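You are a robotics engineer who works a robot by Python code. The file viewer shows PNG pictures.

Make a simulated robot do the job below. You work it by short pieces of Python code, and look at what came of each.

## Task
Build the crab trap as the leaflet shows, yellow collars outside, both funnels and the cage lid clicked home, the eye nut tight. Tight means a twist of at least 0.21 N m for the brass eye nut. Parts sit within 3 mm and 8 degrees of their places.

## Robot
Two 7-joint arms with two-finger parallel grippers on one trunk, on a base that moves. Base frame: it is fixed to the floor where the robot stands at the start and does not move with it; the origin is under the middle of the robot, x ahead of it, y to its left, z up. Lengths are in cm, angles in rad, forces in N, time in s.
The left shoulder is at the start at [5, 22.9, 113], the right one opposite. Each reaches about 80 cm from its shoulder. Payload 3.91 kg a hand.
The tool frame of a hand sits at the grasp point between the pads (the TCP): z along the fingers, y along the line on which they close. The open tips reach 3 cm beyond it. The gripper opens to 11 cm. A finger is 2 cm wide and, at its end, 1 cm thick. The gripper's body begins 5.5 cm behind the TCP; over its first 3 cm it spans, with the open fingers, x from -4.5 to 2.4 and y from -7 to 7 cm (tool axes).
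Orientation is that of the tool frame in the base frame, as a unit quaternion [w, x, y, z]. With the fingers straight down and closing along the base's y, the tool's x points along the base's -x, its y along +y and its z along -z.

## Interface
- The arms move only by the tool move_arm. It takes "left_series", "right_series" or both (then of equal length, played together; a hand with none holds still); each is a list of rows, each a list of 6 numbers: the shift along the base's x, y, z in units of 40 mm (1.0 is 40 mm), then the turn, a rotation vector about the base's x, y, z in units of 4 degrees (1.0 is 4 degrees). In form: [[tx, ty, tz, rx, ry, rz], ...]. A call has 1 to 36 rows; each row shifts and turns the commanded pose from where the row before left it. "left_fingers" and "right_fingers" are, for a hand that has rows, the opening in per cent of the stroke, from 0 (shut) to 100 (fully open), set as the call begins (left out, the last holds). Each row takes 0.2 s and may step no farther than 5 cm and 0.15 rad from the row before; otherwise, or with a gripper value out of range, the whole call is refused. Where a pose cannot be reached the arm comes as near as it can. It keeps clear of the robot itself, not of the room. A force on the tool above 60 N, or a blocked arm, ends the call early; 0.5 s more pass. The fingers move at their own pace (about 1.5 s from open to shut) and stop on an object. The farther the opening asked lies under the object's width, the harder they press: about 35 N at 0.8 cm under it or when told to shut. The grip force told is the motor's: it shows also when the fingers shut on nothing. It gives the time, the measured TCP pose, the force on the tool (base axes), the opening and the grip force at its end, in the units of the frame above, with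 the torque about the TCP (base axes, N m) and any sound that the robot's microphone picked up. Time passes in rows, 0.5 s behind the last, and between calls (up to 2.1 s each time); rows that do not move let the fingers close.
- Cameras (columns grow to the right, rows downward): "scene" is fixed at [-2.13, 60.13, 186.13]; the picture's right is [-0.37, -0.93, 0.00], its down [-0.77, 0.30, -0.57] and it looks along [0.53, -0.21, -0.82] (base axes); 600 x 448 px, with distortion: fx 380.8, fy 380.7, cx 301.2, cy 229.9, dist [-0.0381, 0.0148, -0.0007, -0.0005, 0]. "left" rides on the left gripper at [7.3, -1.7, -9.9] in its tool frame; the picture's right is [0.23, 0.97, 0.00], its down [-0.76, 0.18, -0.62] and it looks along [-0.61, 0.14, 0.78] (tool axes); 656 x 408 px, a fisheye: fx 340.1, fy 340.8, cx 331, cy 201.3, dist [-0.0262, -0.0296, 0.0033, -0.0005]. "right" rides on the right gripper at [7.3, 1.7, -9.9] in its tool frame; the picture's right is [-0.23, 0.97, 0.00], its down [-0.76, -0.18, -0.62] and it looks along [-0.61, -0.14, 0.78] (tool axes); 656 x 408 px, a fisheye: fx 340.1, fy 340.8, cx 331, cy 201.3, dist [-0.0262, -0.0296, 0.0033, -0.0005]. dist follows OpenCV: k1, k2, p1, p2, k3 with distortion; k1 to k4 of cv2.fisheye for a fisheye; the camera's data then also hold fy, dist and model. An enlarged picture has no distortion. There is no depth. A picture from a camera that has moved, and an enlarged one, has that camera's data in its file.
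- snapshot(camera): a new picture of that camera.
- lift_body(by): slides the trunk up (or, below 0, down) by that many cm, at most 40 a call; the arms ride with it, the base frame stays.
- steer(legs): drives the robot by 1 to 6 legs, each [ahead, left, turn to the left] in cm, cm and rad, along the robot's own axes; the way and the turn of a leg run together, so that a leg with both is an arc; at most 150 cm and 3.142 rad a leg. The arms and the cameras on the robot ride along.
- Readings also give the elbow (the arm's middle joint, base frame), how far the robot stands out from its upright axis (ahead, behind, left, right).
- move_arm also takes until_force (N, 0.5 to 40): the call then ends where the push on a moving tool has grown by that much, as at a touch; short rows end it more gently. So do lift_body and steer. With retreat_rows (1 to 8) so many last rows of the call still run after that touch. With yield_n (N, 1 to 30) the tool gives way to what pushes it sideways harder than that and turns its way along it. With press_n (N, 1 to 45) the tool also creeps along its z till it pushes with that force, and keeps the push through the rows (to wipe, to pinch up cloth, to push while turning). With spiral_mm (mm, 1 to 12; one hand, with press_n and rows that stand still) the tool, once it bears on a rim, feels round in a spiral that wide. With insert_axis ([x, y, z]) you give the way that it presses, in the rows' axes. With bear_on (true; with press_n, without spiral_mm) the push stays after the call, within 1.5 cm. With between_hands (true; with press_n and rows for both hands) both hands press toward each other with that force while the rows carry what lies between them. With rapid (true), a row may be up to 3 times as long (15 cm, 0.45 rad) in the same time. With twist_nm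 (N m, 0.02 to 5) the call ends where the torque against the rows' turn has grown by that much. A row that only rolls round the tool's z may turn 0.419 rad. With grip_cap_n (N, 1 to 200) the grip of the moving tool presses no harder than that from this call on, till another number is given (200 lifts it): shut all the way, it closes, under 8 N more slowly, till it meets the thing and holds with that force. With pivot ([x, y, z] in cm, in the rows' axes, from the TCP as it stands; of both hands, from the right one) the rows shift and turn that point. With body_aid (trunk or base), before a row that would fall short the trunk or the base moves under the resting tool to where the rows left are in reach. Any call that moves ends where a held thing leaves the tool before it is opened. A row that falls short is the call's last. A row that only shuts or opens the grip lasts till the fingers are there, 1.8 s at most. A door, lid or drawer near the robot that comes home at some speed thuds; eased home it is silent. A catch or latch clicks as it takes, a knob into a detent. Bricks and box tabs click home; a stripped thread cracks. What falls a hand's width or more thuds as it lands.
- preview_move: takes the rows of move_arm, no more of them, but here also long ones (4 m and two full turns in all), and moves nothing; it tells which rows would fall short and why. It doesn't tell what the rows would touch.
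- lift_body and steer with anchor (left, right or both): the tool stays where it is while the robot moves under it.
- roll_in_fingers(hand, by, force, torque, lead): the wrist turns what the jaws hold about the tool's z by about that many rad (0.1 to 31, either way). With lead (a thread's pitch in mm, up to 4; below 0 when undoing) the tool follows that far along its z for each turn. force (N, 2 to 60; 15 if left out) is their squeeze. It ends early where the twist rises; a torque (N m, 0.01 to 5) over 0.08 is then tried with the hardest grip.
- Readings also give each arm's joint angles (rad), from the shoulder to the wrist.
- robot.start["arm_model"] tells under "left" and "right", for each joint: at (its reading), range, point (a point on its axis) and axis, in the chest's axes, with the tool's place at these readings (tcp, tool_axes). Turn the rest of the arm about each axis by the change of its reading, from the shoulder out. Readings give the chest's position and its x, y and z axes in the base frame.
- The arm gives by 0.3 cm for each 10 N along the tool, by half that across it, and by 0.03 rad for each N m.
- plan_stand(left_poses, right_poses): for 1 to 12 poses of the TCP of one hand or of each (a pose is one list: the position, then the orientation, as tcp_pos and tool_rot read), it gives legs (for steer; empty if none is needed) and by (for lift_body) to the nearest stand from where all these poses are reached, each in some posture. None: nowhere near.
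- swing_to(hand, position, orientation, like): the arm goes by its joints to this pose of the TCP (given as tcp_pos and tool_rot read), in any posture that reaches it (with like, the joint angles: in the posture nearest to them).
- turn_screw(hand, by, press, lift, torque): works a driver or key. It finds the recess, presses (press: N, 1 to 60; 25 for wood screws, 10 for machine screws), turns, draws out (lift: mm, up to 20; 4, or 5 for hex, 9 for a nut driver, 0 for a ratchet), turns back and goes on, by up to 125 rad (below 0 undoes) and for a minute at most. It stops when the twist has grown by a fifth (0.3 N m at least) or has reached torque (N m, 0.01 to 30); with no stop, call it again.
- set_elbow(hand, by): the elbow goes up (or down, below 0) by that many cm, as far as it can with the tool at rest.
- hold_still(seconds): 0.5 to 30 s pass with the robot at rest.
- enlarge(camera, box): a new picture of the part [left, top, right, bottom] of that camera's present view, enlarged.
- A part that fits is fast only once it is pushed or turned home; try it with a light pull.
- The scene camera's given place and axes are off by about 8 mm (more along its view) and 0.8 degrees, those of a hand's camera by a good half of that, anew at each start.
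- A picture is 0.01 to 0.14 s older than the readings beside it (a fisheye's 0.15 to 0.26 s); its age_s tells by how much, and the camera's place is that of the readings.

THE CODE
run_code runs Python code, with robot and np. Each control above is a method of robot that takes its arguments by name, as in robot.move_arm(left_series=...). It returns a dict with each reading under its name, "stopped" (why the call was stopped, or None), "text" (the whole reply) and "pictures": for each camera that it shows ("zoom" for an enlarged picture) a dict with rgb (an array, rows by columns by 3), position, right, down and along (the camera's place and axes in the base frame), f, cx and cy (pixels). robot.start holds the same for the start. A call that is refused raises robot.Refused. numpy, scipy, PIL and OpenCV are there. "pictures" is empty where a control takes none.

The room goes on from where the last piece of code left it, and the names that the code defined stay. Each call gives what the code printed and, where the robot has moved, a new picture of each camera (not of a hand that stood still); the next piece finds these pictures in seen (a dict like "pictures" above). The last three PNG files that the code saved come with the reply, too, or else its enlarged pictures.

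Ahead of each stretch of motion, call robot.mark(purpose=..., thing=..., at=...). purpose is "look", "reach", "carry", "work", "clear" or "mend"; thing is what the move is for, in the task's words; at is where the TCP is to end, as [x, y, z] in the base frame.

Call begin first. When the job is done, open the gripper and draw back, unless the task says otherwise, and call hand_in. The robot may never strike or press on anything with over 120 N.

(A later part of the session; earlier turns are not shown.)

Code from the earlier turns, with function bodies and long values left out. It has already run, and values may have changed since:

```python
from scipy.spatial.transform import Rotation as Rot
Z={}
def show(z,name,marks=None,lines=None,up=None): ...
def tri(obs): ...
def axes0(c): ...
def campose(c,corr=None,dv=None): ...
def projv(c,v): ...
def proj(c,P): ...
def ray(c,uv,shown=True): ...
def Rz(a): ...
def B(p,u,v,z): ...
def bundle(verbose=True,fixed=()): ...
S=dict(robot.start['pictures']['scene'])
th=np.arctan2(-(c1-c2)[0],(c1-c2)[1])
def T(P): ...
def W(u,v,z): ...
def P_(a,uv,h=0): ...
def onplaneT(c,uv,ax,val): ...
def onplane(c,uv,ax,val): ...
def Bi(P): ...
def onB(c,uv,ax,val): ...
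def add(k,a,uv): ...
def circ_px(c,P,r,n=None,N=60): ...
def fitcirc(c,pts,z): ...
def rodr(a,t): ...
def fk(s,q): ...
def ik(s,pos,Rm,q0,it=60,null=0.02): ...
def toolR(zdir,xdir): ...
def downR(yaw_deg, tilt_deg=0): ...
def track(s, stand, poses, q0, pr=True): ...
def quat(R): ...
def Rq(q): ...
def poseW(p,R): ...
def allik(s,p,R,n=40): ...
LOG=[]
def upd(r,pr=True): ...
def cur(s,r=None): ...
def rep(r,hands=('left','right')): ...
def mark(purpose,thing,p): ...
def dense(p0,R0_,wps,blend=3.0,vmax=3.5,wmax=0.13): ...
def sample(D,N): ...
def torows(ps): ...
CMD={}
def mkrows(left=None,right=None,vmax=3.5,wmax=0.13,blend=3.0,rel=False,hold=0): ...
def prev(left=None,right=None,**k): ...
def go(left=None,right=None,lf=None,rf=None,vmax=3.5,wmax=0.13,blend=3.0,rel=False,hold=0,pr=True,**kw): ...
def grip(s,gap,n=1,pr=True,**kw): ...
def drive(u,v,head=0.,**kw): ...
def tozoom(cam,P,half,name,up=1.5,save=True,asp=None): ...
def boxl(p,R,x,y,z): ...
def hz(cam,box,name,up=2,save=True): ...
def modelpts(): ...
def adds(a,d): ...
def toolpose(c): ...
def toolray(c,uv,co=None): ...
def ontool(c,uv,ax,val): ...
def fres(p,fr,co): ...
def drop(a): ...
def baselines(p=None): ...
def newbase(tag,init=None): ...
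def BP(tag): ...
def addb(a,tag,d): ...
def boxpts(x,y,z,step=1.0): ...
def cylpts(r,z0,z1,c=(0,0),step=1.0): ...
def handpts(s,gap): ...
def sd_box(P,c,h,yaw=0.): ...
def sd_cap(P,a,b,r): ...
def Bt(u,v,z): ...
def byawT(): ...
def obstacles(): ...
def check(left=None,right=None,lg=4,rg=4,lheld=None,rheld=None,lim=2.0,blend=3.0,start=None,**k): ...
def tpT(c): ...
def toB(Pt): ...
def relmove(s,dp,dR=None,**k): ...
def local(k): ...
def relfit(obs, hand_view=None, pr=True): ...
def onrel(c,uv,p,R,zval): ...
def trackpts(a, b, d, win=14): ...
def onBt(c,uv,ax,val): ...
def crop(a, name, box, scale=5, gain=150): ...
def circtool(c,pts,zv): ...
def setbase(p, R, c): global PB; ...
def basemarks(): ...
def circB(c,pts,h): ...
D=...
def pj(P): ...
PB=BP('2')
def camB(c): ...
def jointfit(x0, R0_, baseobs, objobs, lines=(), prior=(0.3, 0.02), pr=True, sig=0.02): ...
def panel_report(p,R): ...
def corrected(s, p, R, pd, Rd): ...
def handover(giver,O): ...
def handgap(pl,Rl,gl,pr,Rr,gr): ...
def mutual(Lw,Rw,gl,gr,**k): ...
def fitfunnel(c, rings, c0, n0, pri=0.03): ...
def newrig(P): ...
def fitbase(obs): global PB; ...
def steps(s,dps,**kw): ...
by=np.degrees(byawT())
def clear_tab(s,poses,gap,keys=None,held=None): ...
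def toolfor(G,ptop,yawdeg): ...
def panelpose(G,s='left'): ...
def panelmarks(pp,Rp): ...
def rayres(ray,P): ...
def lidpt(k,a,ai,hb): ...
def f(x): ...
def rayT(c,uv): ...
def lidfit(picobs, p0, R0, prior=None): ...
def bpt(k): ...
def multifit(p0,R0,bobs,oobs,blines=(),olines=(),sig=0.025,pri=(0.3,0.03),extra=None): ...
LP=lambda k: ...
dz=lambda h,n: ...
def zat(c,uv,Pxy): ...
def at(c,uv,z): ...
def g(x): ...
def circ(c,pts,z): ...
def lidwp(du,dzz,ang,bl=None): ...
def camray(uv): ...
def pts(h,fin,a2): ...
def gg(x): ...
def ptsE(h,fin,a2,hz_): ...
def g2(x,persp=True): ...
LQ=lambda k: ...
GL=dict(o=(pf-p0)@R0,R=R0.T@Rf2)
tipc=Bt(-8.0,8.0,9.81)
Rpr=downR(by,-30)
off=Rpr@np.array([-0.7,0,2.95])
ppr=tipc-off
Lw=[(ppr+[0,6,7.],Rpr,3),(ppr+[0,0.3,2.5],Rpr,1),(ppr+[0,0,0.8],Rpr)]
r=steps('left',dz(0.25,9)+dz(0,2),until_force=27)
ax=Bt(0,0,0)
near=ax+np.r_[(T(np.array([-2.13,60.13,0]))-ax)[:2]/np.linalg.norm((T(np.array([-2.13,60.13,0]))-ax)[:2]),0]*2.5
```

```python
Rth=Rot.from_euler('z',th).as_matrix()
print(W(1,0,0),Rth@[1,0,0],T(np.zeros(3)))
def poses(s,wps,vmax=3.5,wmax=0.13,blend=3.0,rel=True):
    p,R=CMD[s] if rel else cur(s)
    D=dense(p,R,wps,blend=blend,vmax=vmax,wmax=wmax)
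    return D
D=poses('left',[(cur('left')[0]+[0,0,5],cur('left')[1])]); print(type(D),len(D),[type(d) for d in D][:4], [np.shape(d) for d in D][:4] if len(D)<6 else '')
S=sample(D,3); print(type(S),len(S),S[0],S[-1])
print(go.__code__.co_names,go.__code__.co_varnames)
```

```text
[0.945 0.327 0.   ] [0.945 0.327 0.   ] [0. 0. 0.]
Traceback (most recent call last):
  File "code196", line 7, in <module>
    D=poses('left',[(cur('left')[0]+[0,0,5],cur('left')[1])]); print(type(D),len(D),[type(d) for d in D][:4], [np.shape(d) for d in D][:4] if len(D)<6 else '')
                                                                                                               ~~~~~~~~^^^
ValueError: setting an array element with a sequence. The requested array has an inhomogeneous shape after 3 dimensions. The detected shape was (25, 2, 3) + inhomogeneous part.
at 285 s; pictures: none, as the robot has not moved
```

```python
print(type(D),len(D))
for d in D: print(type(d), (len(d), d[0], d[-1]) if hasattr(d,'__len__') else d)
S=sample(D,3); print(type(S),len(S),S[0],S[-1])
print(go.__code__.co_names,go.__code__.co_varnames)
```

```text
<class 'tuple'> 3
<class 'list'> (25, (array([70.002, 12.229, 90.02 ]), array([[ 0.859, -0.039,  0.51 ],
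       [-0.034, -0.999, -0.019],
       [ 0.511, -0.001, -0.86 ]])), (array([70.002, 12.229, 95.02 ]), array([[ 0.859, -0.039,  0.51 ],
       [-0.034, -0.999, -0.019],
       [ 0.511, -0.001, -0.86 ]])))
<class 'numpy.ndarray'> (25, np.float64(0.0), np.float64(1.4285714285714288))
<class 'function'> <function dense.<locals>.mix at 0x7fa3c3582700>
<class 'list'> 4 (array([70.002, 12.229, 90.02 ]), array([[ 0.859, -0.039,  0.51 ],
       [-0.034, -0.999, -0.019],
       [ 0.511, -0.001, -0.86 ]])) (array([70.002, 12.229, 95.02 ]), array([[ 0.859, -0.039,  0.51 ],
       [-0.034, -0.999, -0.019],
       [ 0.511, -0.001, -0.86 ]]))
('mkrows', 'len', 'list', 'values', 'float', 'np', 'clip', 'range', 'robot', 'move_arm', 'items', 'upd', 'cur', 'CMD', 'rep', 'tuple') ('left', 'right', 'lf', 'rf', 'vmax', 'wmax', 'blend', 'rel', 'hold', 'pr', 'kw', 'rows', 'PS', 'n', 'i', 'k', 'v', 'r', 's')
at 285 s; pictures: none, as the robot has not moved
```

```python
def seg(p,R,wps,vmax=3.5,wmax=0.13,blend=3.0,n=None):
    D=dense(p,R,wps,blend=blend,vmax=vmax,wmax=wmax)
    N=n or int(np.ceil(D[1][-1]))+2
    return sample(D,N)[1:]
def torows(p,R,PS):
    rows=[]
    for q,Q in PS:
        rows.append(list(Rth@(q-p)/4.0)+list(Rth@Rot.from_matrix(Q@R.T).as_rotvec()/np.radians(4)))
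        p,R=q,Q
    return [[float(v) for v in r_] for r_ in rows]
def runposes(L=None,R=None,lf=None,rf=None,hold=0,**kw):
    n=max(len(L or []),len(R or []))+hold; k={}
    for s,PS,g_ in (('left',L,lf),('right',R,rf)):
        if PS is None: continue
        PS=list(PS)+[PS[-1]]*(n-len(PS))
        k[s+'_series']=torows(*CMD[s],PS)
        if g_ is not None: k[s+'_fingers']=float(np.clip(g_/11*100,0,100))
    r=robot.move_arm(**k,**kw); upd(r,False)
    for s,PS in (('left',L),('right',R)):
        if PS is not None: CMD[s]=cur(s) if r['stopped'] else (PS[-1][0].copy(),PS[-1][1].copy())
    rep(r,tuple(s for s,PS in (('left',L),('right',R)) if PS is not None))
    return r
pL,RL=CMD['left']; pR,RR=CMD['right']; print(pL,pR)
Rc_=downR(by-90,-20); ctr=Bt(0,0,0)
ptip=ctr+[0,0,4.5]; pcg=ptip-Rc_@np.array([0,0,3.0]); print('grip pose',pcg)
Lp=seg(pL,RL,[(pL+[-0.3,0.5,2.5],RL,1.2),(np.array([70.5,20,96.]),downR(-30,-27),3),(np.array([75.5,19.5,99.]),downR(-70,-22),3),(np.array([pcg[0],9,98.]),Rc_,3),(pcg+[0,0,9.5],Rc_,2),(pcg+[0,0,2.2],Rc_)],vmax=2.2,wmax=0.12)
Rp_=[(pR,RR)]*3+seg(pR,RR,[(pR+[-0.16,0,0.3],RR,0.1),(pR+[-0.16,0,4.6],RR,0.5),(np.array([77.5,-2.5,100.5]),RR,3),(np.array([76,-19.5,101.5]),RR)],vmax=2.8)
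print(len(Lp),len(Rp_))
from scipy.spatial import cKDTree
pp_=boxpts((-9.2,9.2),(-9.2,9.2),(-1.1,0)); heldL=GL['o']+pp_@GL['R'].T
HL=np.vstack(list(handpts('left',6.3).values())); HR=np.vstack(list(handpts('right',2.9).values()))
O=obstacles()
for i in range(max(len(Lp),len(Rp_))):
    a=Lp[min(i,len(Lp)-1)]; b=Rp_[min(i,len(Rp_)-1)]
    PL=a[0]+HL@a[1].T; t=cKDTree(PL); PH=b[0]+heldL@b[1].T
    print(i,a[0].round(1),b[0].round(1),'top',round(t.query(PH)[0].min(),1),'hand',round(t.query(b[0]+HR@b[1].T)[0].min(),1),{k:round(float(f_(PL).min()),1) for k,f_ in O.items() if f_(PL).min()<2.2},{k:round(float(f_(PH).min()),1) for k,f_ in O.items() if f_(PH).min()<2.2 and i>9})
```

```text
[70.002 12.229 90.02 ] [78.151  3.933 88.481]
grip pose [78.177  4.932 84.179]
24 17
0 [69.9 12.4 90.7] [78.2  3.9 88.5] top 2.4 hand 2.3 {'postnl': 2.1, 'chest': 1.1} {}
1 [69.8 13.2 92.6] [78.2  3.9 88.5] top 4.3 hand 2.9 {'chest': 1.0} {}
2 [69.9 14.9 93.6] [78.2  3.9 88.5] top 5.2 hand 3.9 {'chest': 1.6} {}
3 [70.1 16.6 94.4] [78.   3.9 89.3] top 5.2 hand 4.8 {} {}
4 [70.4 18.2 95.2] [78.   3.9 91.9] top 3.4 hand 5.7 {} {}
5 [70.9 19.1 95.8] [77.9  3.  94.1] top 3.1 hand 6.8 {} {}
6 [71.5 19.5 96.4] [77.8  1.3 96.1] top 4.2 hand 8.4 {} {}
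7 [72.2 19.7 97. ] [77.7 -0.4 98. ] top 6.0 hand 9.6 {} {}
8 [73.  19.8 97.5] [77.5 -2.3 99.7] top 8.2 hand 10.9 {} {}
9 [73.8 19.6 98. ] [ 77.3  -4.7 100.6] top 10.7 hand 12.5 {} {}
10 [74.6 19.2 98.4] [ 77.1  -7.2 100.8] top 13.1 hand 14.2 {} {}
11 [75.4 18.4 98.7] [ 76.9  -9.8 100.9] top 15.3 hand 15.6 {} {}
12 [76.2 16.7 98.7] [ 76.6 -12.3 101.1] top 16.6 hand 16.2 {} {}
13 [76.7 14.7 98.5] [ 76.4 -14.9 101.2] top 17.5 hand 16.5 {} {'newrig': 2.2}
14 [77.3 12.6 98.3] [ 76.2 -17.5 101.4] top 18.3 hand 16.9 {} {}
15 [77.7 10.6 98. ] [ 76.  -19.  101.5] top 17.7 hand 16.4 {} {}
16 [78.1  8.7 97.2] [ 76.  -19.5 101.5] top 16.0 hand 14.9 {} {}
17 [78.2  7.  95.9] [ 76.  -19.5 101.5] top 13.9 hand 13.3 {} {}
18 [78.2  5.7 94.3] [ 76.  -19.5 101.5] top 11.8 hand 12.0 {} {}
19 [78.2  5.  92.3] [ 76.  -19.5 101.5] top 10.0 hand 11.7 {} {}
20 [78.2  4.9 90.2] [ 76.  -19.5 101.5] top 9.0 hand 12.3 {} {}
21 [78.2  4.9 88.1] [ 76.  -19.5 101.5] top 8.5 hand 13.1 {} {}
22 [78.2  4.9 86.8] [ 76.  -19.5 101.5] top 8.4 hand 13.5 {} {}
23 [78.2  4.9 86.4] [ 76.  -19.5 101.5] top 8.4 hand 13.6 {} {}
at 285 s; pictures: none, as the robot has not moved
```

```python
CMD['right']=cur('right'); pR,RR=CMD['right']
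Rp_=[(pR+[-0.07*k,0,0],RR) for k in (1,2,3)]+seg(pR+[-0.21,0,0],RR,[(pR+[-0.21,0,4.6],RR,0.5),(np.array([77.5,-2.5,101.]),RR,3),(np.array([76,-19.5,102.]),RR)],vmax=2.6)
for i in range(max(len(Lp),len(Rp_))):
    a=Lp[min(i,len(Lp)-1)]; b=Rp_[min(i,len(Rp_)-1)]
    PL=a[0]+HL@a[1].T; t=cKDTree(PL); PH=b[0]+heldL@b[1].T
    print(round(t.query(PH)[0].min(),1),end=' ')
print([b[0].round(1).tolist() for b in Rp_[:8]])
mark('mend','cage lid',pcg+[0,0,2.2])
r=runposes(Lp,Rp_,lf=6.3,hold=2)
print(r.get('heard'))
z=hz('left',[220,40,440,260],'l82',up=1.8,save=True)
z=tozoom('scene',B(PB,0,0,7),50,'s82',up=2,save=True)
```

```text
1.0 2.8 3.7 3.7 2.0 2.2 4.1 6.2 8.5 11.1 13.5 15.6 16.8 17.6 18.1 17.3 15.7 13.5 11.4 9.8 8.8 8.4 8.3 8.3 [[78.3, 3.9, 89.9], [78.2, 3.9, 89.9], [78.1, 3.9, 89.9], [78.1, 3.9, 90.8], [78.1, 3.9, 93.3], [78.0, 3.0, 95.5], [77.9, 1.2, 97.2], [77.7, -0.6, 99.0]]
t 290.9 stopped: None chest [ 34.095   4.946 113.16 ]
 left: p[77.91  5.   86.49] x[-0.048 -0.942  0.332] z[-0.016 -0.332 -0.943] F[-0.1  0.6 -0.3] M[ 0.03 -0.01  0.  ] gap 6.28 grip 0.0 q[ 1.51  0.42 -1.77  1.69 -1.53  1.04 -0.39] el[ 68.  39. 111.]
 right: p[ 76.03 -19.57 101.78] x[ 0.92  -0.392  0.   ] z[-0.001 -0.002 -1.   ] F[ 0.  -0.9 -1.4] M[-0.01 -0.01  0.03] gap 2.86 grip 35.1 q[ 1.72  0.99 -1.5   1.94 -1.42  1.72  1.37] el[ 57. -43. 116.]
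 | left joints allow a turn about the tool's z of: [2.618, -3.316] / right joints allow a turn about the tool's z of: [1.571, -4.363]
None
at 291 s; pictures: scene, right, left, l82.png, s82.png
```

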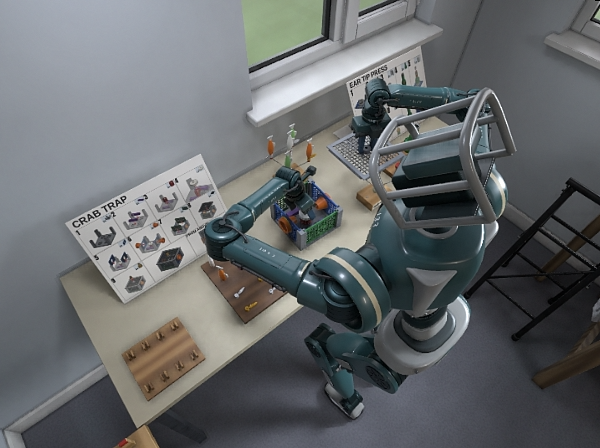

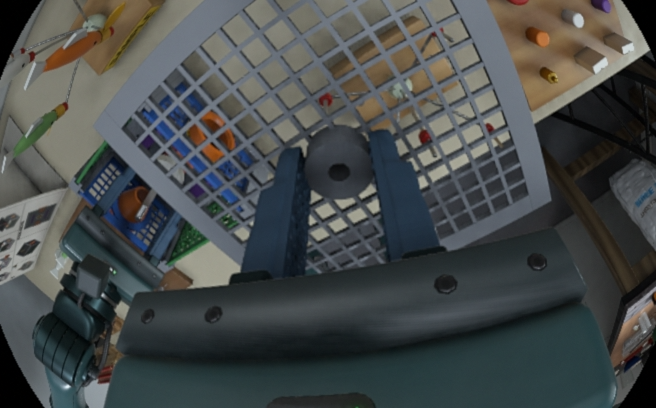

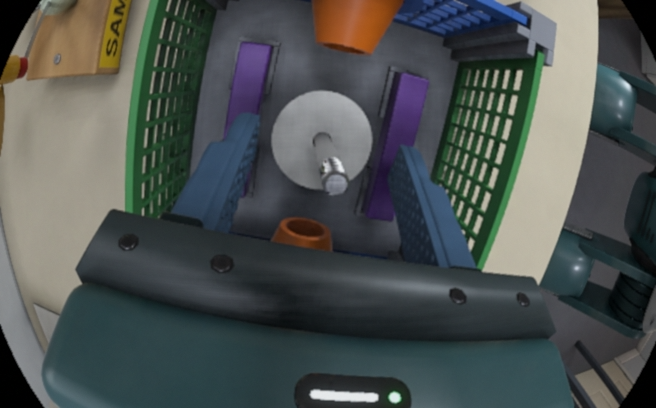

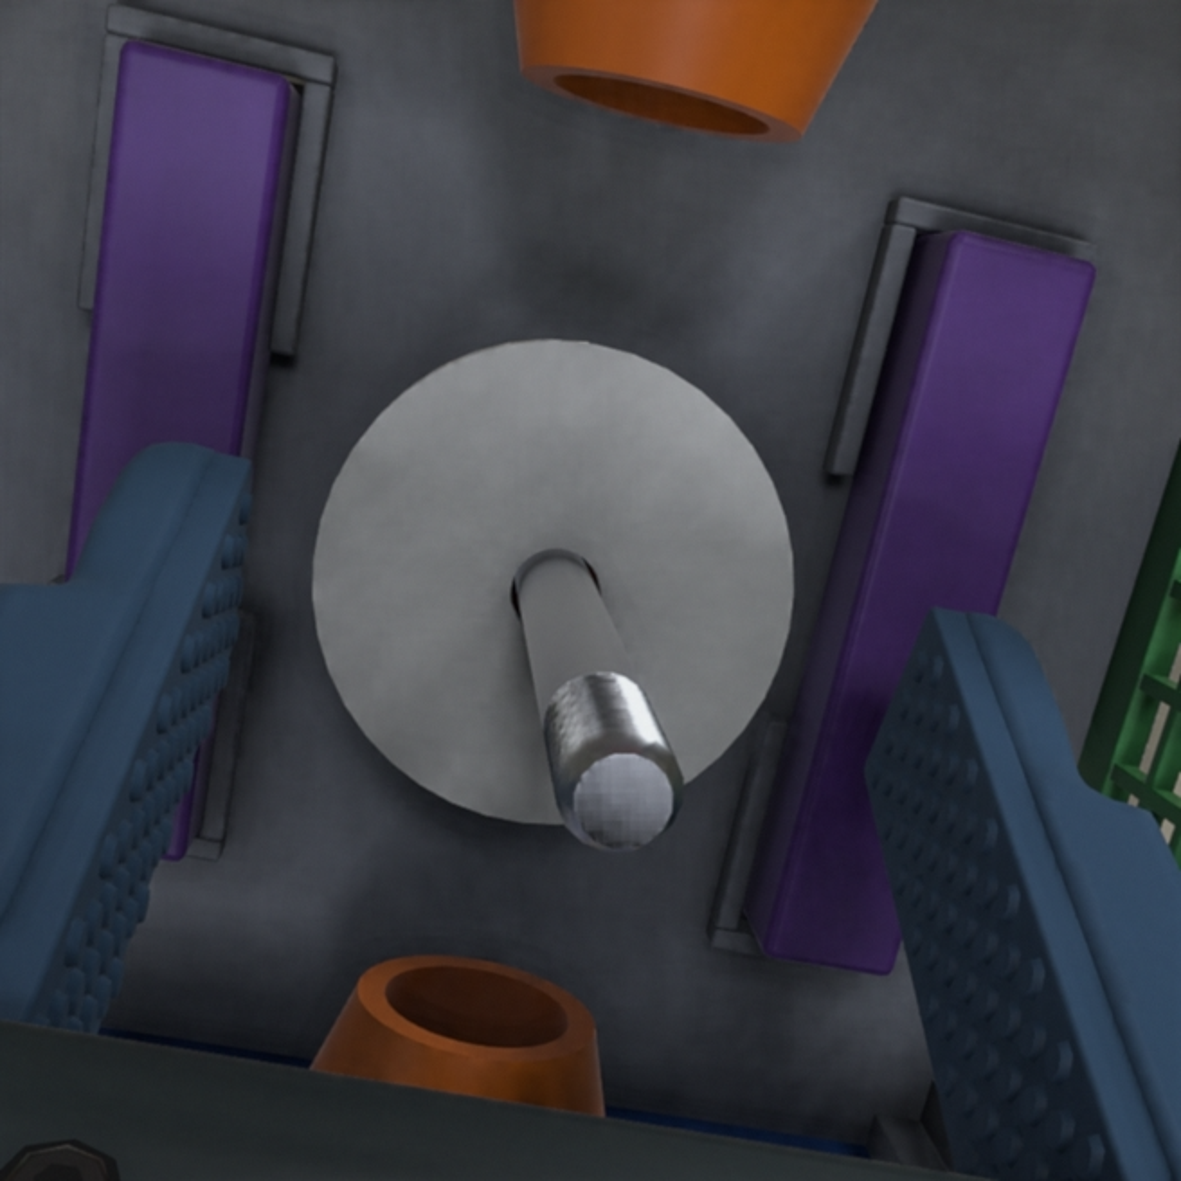

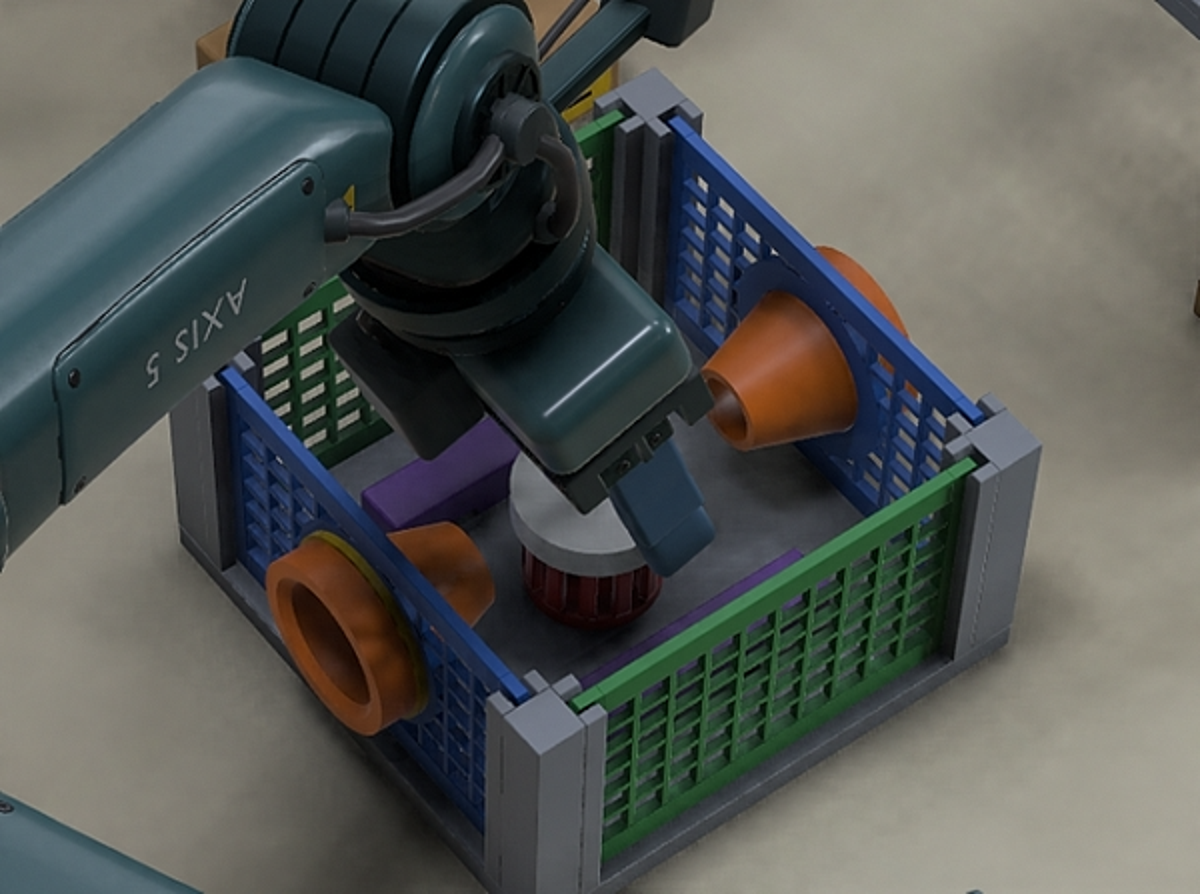

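```python
rim=[(312,585),(553,339),(795,578),(530,823),(383,408),(725,410),(385,757),(728,748)]
for zz in (81.7,81.9,82.06,82.3): print(zz,circ('l82',rim,zz))
print('rod',circ('l82',[(574,803),(623,754),(673,802),(624,849)],76.86+12.45))
p,R=cur('left'); print(p,p+R@[0,0,3],CMD['left'][0])
```

```text
81.7 (array([78.036,  4.039]), np.float64(5.117592964927295))
81.9 (array([78.051,  4.009]), np.float64(5.057159646269807))
82.06 (array([78.063,  3.984]), np.float64(5.008812991344277))
82.3 (array([78.082,  3.947]), np.float64(4.936293008955854))
rod (array([78.005,  4.064]), np.float64(0.6070044815729593))
[77.915  4.999 86.49 ] [77.866  4.002 83.661] [78.177  4.932 86.379]
at 291 s; pictures: none, as the robot has not moved
```

```python
p,R=cur('left')
mark('mend','cage lid',p+[0.19,-0.03,-2.25])
r=steps('left',[np.array([0.19,-0.03,-0.9]),np.array([0,0,-0.8]),np.array([0,0,-0.55])],until_force=5)
r=grip('left',0)
z=hz('left',[220,40,440,260],'l83',up=1.4,save=False)
p1=cur('left')[0]
mark('work','cage lid',p1-[0,0,0.3])
r=steps('left',dz(0.15,8)+dz(0,2))
print(r.get('heard'),r.get('left_mean force'),cur('left')[0]-p1,CMD['left'][0])
z=hz('left',[220,40,440,260],'l84',up=1.4,save=True)
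z=tozoom('scene',B(PB,0,0,4),16,'s84',up=1.6,save=True)
```

```text
t 292.3 stopped: None chest [ 34.095   4.946 113.16 ]
 left: p[78.26  4.95 84.15] x[-0.048 -0.942  0.332] z[-0.016 -0.332 -0.943] F[1.  0.2 0.1] M[0.04 0.01 0.01] gap 6.28 grip 0.0 q[ 1.46  0.41 -1.78  1.65 -1.56  1.01 -0.4 ] el[ 68.  38. 110.]
 right: p[ 76.02 -19.56 101.78] x[ 0.92  -0.392  0.   ] z[-0.001 -0.002 -1.   ] F[-0.1  0.  -0.8] M[ 0.01 -0.    0.03] gap 2.86 grip 35.1 q[ 1.72  0.99 -1.5   1.94 -1.42  1.72  1.37] el[ 57. -43. 116.]
 | left joints allow a turn about the tool's z of: [2.443, -3.316]
t 293.3 stopped: None chest [ 34.095   4.946 113.16 ]
 left: p[78.29  4.94 84.13] x[-0.048 -0.942  0.332] z[-0.016 -0.332 -0.943] F[0.3 0.3 0.1] M[ 0.02 -0.01  0.  ] gap 4.86 grip 35.2 q[ 1.46  0.4  -1.78  1.65 -1.56  1.01 -0.4 ] el[ 68.  38. 110.]
 | left joints allow a turn about the tool's z of: [2.443, -3.316]
t 295.4 stopped: None chest [ 33.946   4.882 113.1  ]
 left: p[78.08  4.87 83.82] x[-0.048 -0.938  0.342] z[-0.014 -0.342 -0.94 ] F[-1.7  3.6 20.3] M[-0.08  0.13  0.  ] gap 4.86 grip 35.2 q[ 1.46  0.41 -1.78  1.65 -1.56  1.   -0.41] el[ 68.  39. 109.]
 right: p[ 75.98 -19.41 101.83] x[ 0.92  -0.392  0.002] z[ 0.002 -0.001 -1.   ] F[-0.1 -0.3 -1.4] M[0.02 0.   0.  ] gap 2.86 grip 34.9 q[ 1.72  0.99 -1.5   1.94 -1.43  1.72  1.37] el[ 57. -43. 116.]
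 | left joints allow a turn about the tool's z of: [2.443, -3.316] / heard: snap
snap [-2.11, 1.66, 19.92] [-0.206 -0.077 -0.31 ] [78.367  4.902 82.929]
at 295 s; pictures: scene, left, l84.png, s84.png
```

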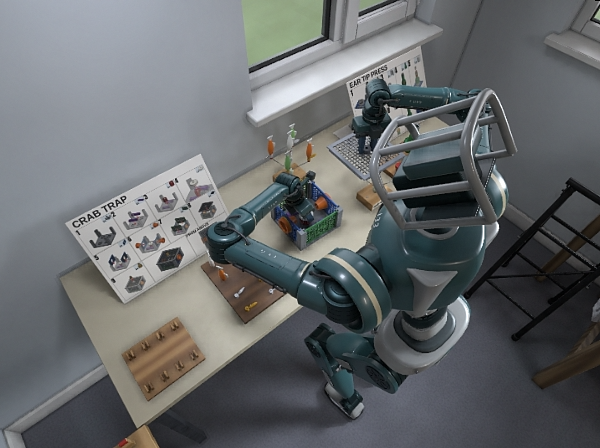

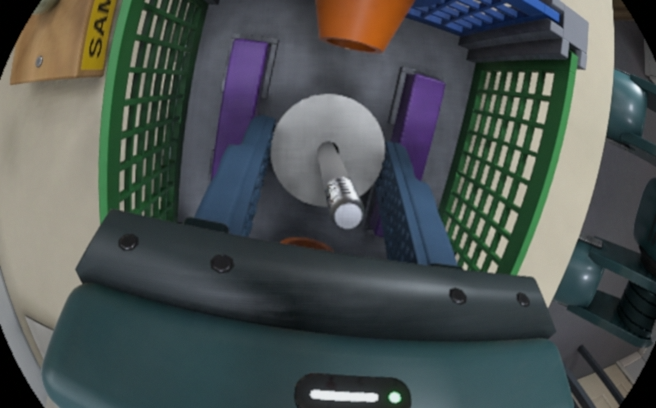

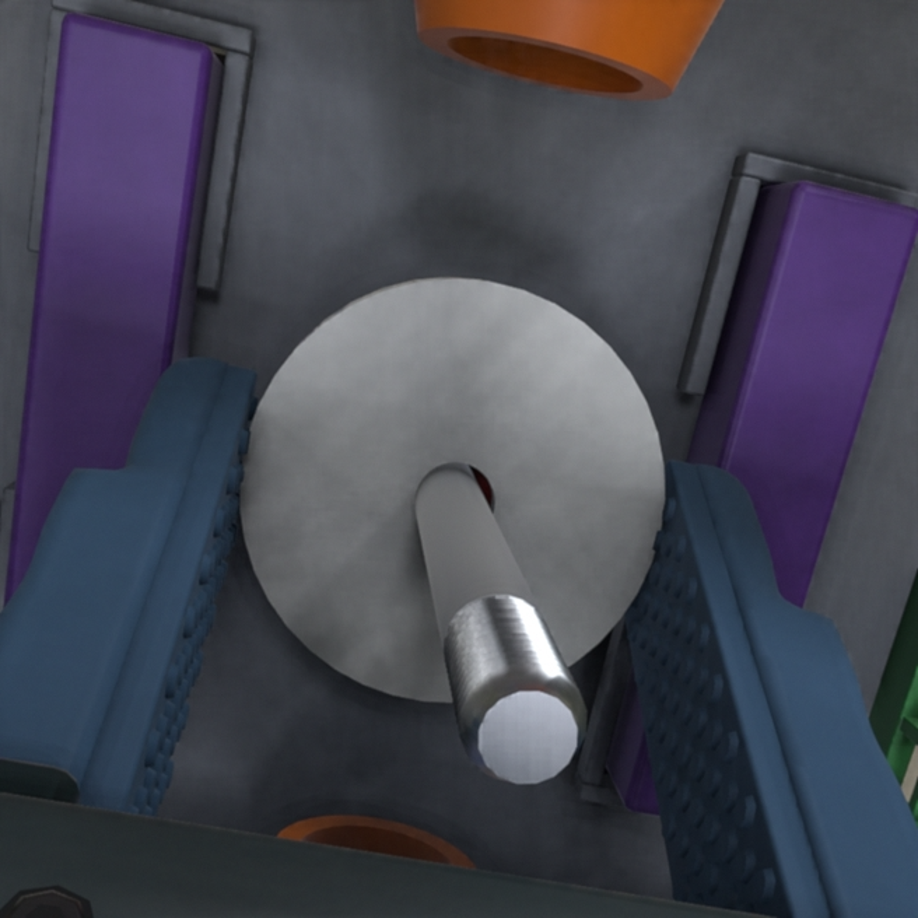

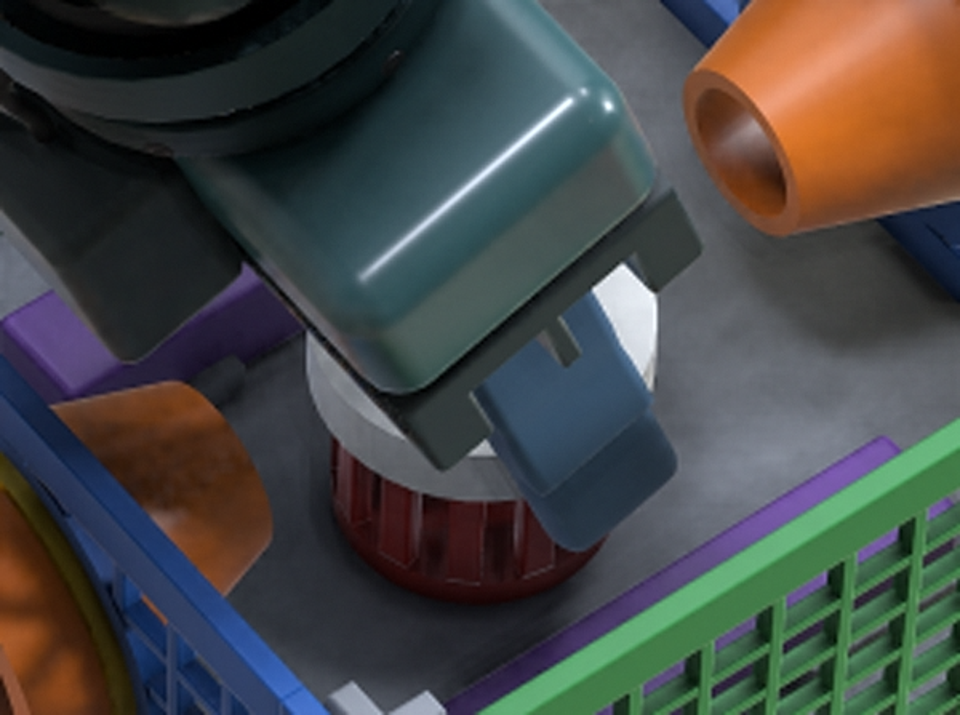

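```python
p1=cur('left')[0]
mark('work','cage lid',p1+[0,0,0.5])
r=steps('left',dz(-0.35,4)+dz(0,2))
print(r.get('heard'),r.get('left_mean force'),cur('left')[0]-p1,CMD['left'][0])
z=tozoom('scene',B(PB,0,0,4),16,'s85',up=1.6,save=True)
```

```text
t 296.7 stopped: None chest [ 34.088   4.896 113.07 ]
 left: p[78.13  4.9  84.27] x[-0.048 -0.942  0.331] z[-0.017 -0.33  -0.944] F[ 1.2 -0.9 -0.8] M[-0.04 -0.04  0.01] gap 4.86 grip 35.2 q[ 1.46  0.41 -1.78  1.66 -1.56  1.01 -0.4 ] el[ 68.  39. 110.]
 right: p[ 76.12 -19.53 101.84] x[ 0.92  -0.392  0.   ] z[-0.001 -0.002 -1.   ] F[ 0.   0.  -0.9] M[-0.01 -0.01  0.01] gap 2.86 grip 34.9 q[ 1.72  0.99 -1.5   1.94 -1.42  1.72  1.37] el[ 57. -43. 116.]
 | left joints allow a turn about the tool's z of: [2.443, -3.316]
None [0.81, -0.23, -0.33] [0.045 0.037 0.45 ] [78.367  4.902 84.329]
at 297 s; pictures: scene, left, s85.png
```

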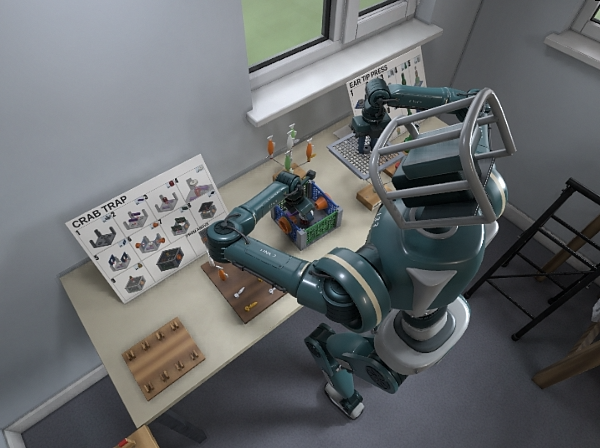

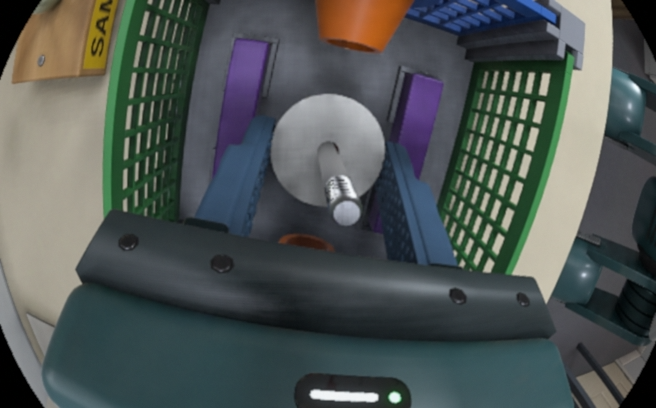

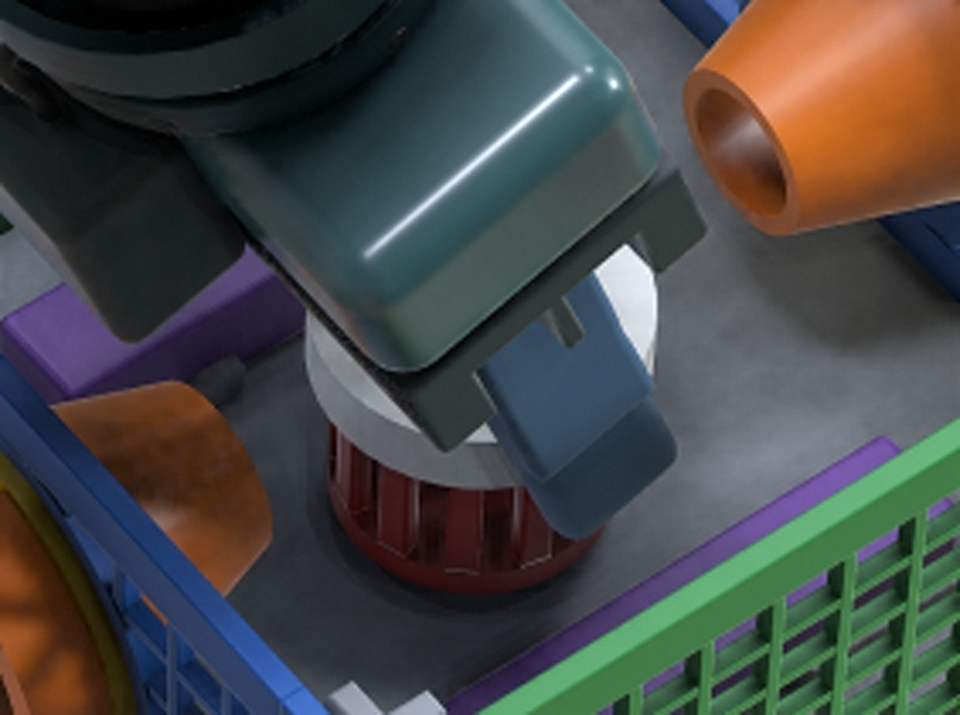

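```python
mark('work','cage lid',cur('left')[0]-[0,0,0.4])
r=steps('left',dz(0.2,2)+dz(0,1))
print(r.get('heard'),r['left_ft_force'])
mark('clear','cage lid',np.array([76,27,100.]))
r=grip('left',6.3)
print(r.get('heard'))
pL,RL=CMD['left']; CMD['right']=cur('right'); pR,RR=CMD['right']
hovL,Rf=toolfor(GL,Bt(0,0,13.85),by+180); print(hovL,Rf)
Lp=seg(pL,RL,[(pL+[0,0,9.5],RL,2),(np.array([77.8,12,98.5]),downR(-75,-24),3),(np.array([76,27,100.]),downR(0,-35))],vmax=3.0,wmax=0.13)
Rp_=[(pR,RR)]*6+seg(pR,RR,[(np.array([77.6,-3.5,101.3]),Rf,3),(hovL+[0,0,3.0],Rf,1.5),(hovL,Rf)],vmax=2.4)
HL=np.vstack(list(handpts('left',6.3).values())); O=obstacles(); mins=[]
for i in range(max(len(Lp),len(Rp_))):
    a=Lp[min(i,len(Lp)-1)]; b=Rp_[min(i,len(Rp_)-1)]
    PL=a[0]+HL@a[1].T; t=cKDTree(PL); PH=b[0]+heldL@b[1].T
    mins.append((round(t.query(PH)[0].min(),1),round(t.query(b[0]+HR@b[1].T)[0].min(),1)))
    cl={k:round(float(f_(PL).min()),1) for k,f_ in O.items() if f_(PL).min()<2.0}; ch={k:round(float(f_(PH).min()),1) for k,f_ in O.items() if f_(PH).min()<2.0}
    if cl or ch: print(i,cl,ch)
print([(float(a),float(b)) for a,b in mins])
z=tozoom('scene',B(PB,0,0,4),16,'s86',up=1.6,save=True)
```

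```text
t 297.4 stopped: None chest [ 34.06    4.906 113.08 ]
 left: p[78.18  4.9  84.03] x[-0.046 -0.941  0.335] z[-0.016 -0.335 -0.942] F[-0.9  1.3  1.4] M[-0.02  0.07 -0.05] gap 4.86 grip 35.4 q[ 1.46  0.4  -1.78  1.65 -1.56  1.01 -0.41] el[ 68.  38. 110.]
 right: p[ 76.09 -19.52 101.84] x[ 0.92  -0.392  0.   ] z[-0.001 -0.002 -1.   ] F[-0.2 -0.5 -1.6] M[0.   0.01 0.02] gap 2.86 grip 35.1 q[ 1.72  0.99 -1.5   1.94 -1.42  1.72  1.37] el[ 57. -43. 116.]
 | left joints allow a turn about the tool's z of: [2.443, -3.316]
None [-1.3, 0.9, 1.4]
t 298.0 stopped: None chest [ 34.079   4.899 113.07 ]
 left: p[78.22  5.08 83.84] x[-0.046 -0.941  0.335] z[-0.016 -0.335 -0.942] F[ 0.3 -0.7  0.5] M[ 0.04 -0.   -0.03] gap 6.25 grip 0.1 q[ 1.46  0.41 -1.78  1.65 -1.56  1.   -0.4 ] el[ 68.  38. 109.]
 | left joints allow a turn about the tool's z of: [2.443, -3.316]
None
[78.321  3.817 93.874] [[ 0.919 -0.395 -0.002]
 [-0.395 -0.919 -0.003]
 [-0.001  0.004 -1.   ]]
0 {'rod': 1.7} {}
18 {} {'rod': 0.9}
19 {} {'rod': 0.6}
[(8.4, 14.4), (8.4, 13.2), (9.1, 12.2), (11.3, 12.2), (14.5, 14.6), (17.8, 17.4), (18.6, 19.2), (17.6, 19.1), (16.5, 18.8), (15.4, 18.5), (14.4, 18.3), (13.4, 17.2), (12.6, 15.9), (11.9, 14.8), (11.6, 13.9), (11.4, 13.2), (10.7, 12.1), (10.7, 11.3), (11.3, 11.3), (11.5, 11.2)]
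at 298 s; pictures: scene, left, s86.png
```

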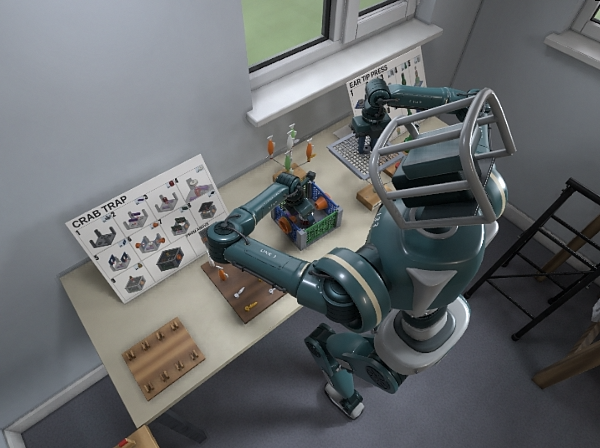

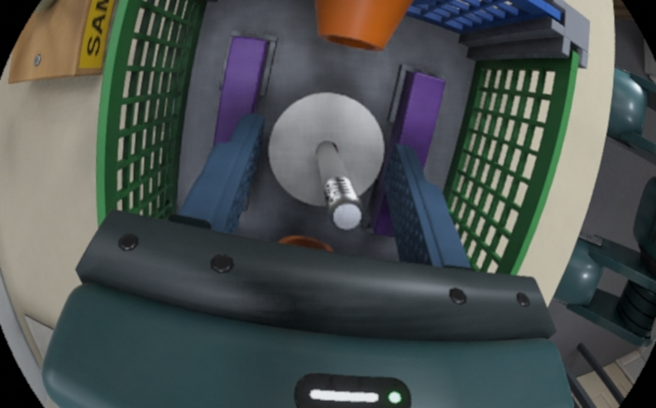

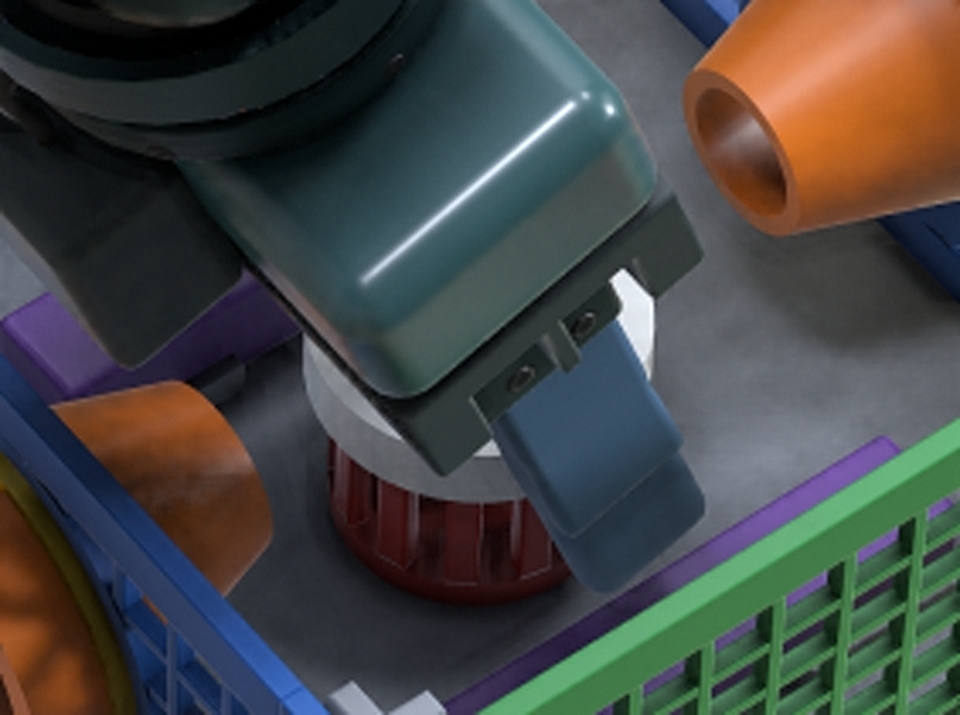

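```python
hovL=np.array([78.19,3.91,93.95])
Rp_=[(pR,RR)]*6+seg(pR,RR,[(np.array([77.6,-3.5,101.3]),Rf,3),(hovL+[0,0,3.0],Rf,1.5),(hovL,Rf)],vmax=2.4)
mark('carry','trap top',hovL-[0,0,4.0])
r=runposes(Lp,Rp_,hold=2)
print(r.get('heard'))
z=hz('right',[300,80,380,190],'r87',up=1.5,save=True)
z=hz('right',[200,0,460,220],'r87b',up=1.8,save=False)
z=tozoom('scene',B(PB,0,0,11),50,'s87',up=2,save=True)
z=tozoom('left',B(PB,0,3,11),95,'l87',up=2,save=True)
z=tozoom('left',B(PB,0,0,12),22,'l87b',up=1.5,save=False)
```

```text
t 302.5 stopped: None chest [ 34.079   4.899 113.09 ]
 left: p[ 75.87  27.03 100.01] x[ 0.826 -0.006  0.564] z[ 0.564 -0.002 -0.826] F[ 0.7 -0.5  0.2] M[-0.02 -0.    0.01] gap 6.25 grip 0.1 q[ 1.76  1.13 -1.67  2.38 -2.04  1.38  1.3 ] el[ 54.  55. 116.]
 right: p[78.26  4.02 93.93] x[ 0.92  -0.392  0.   ] z[-0.001 -0.002 -1.   ] F[ 0.8 -0.2 -0.8] M[-0.03  0.01  0.02] gap 2.86 grip 34.6 q[ 1.6   0.28 -1.62  1.62 -1.54  1.53  1.74] el[ 69. -25. 114.]
 | left joints allow a turn about the tool's z of: [4.363, -1.745] / right joints allow a turn about the tool's z of: [1.222, -4.712]
None
at 303 s; pictures: scene, right, left, r87.png, s87.png, l87.png
```

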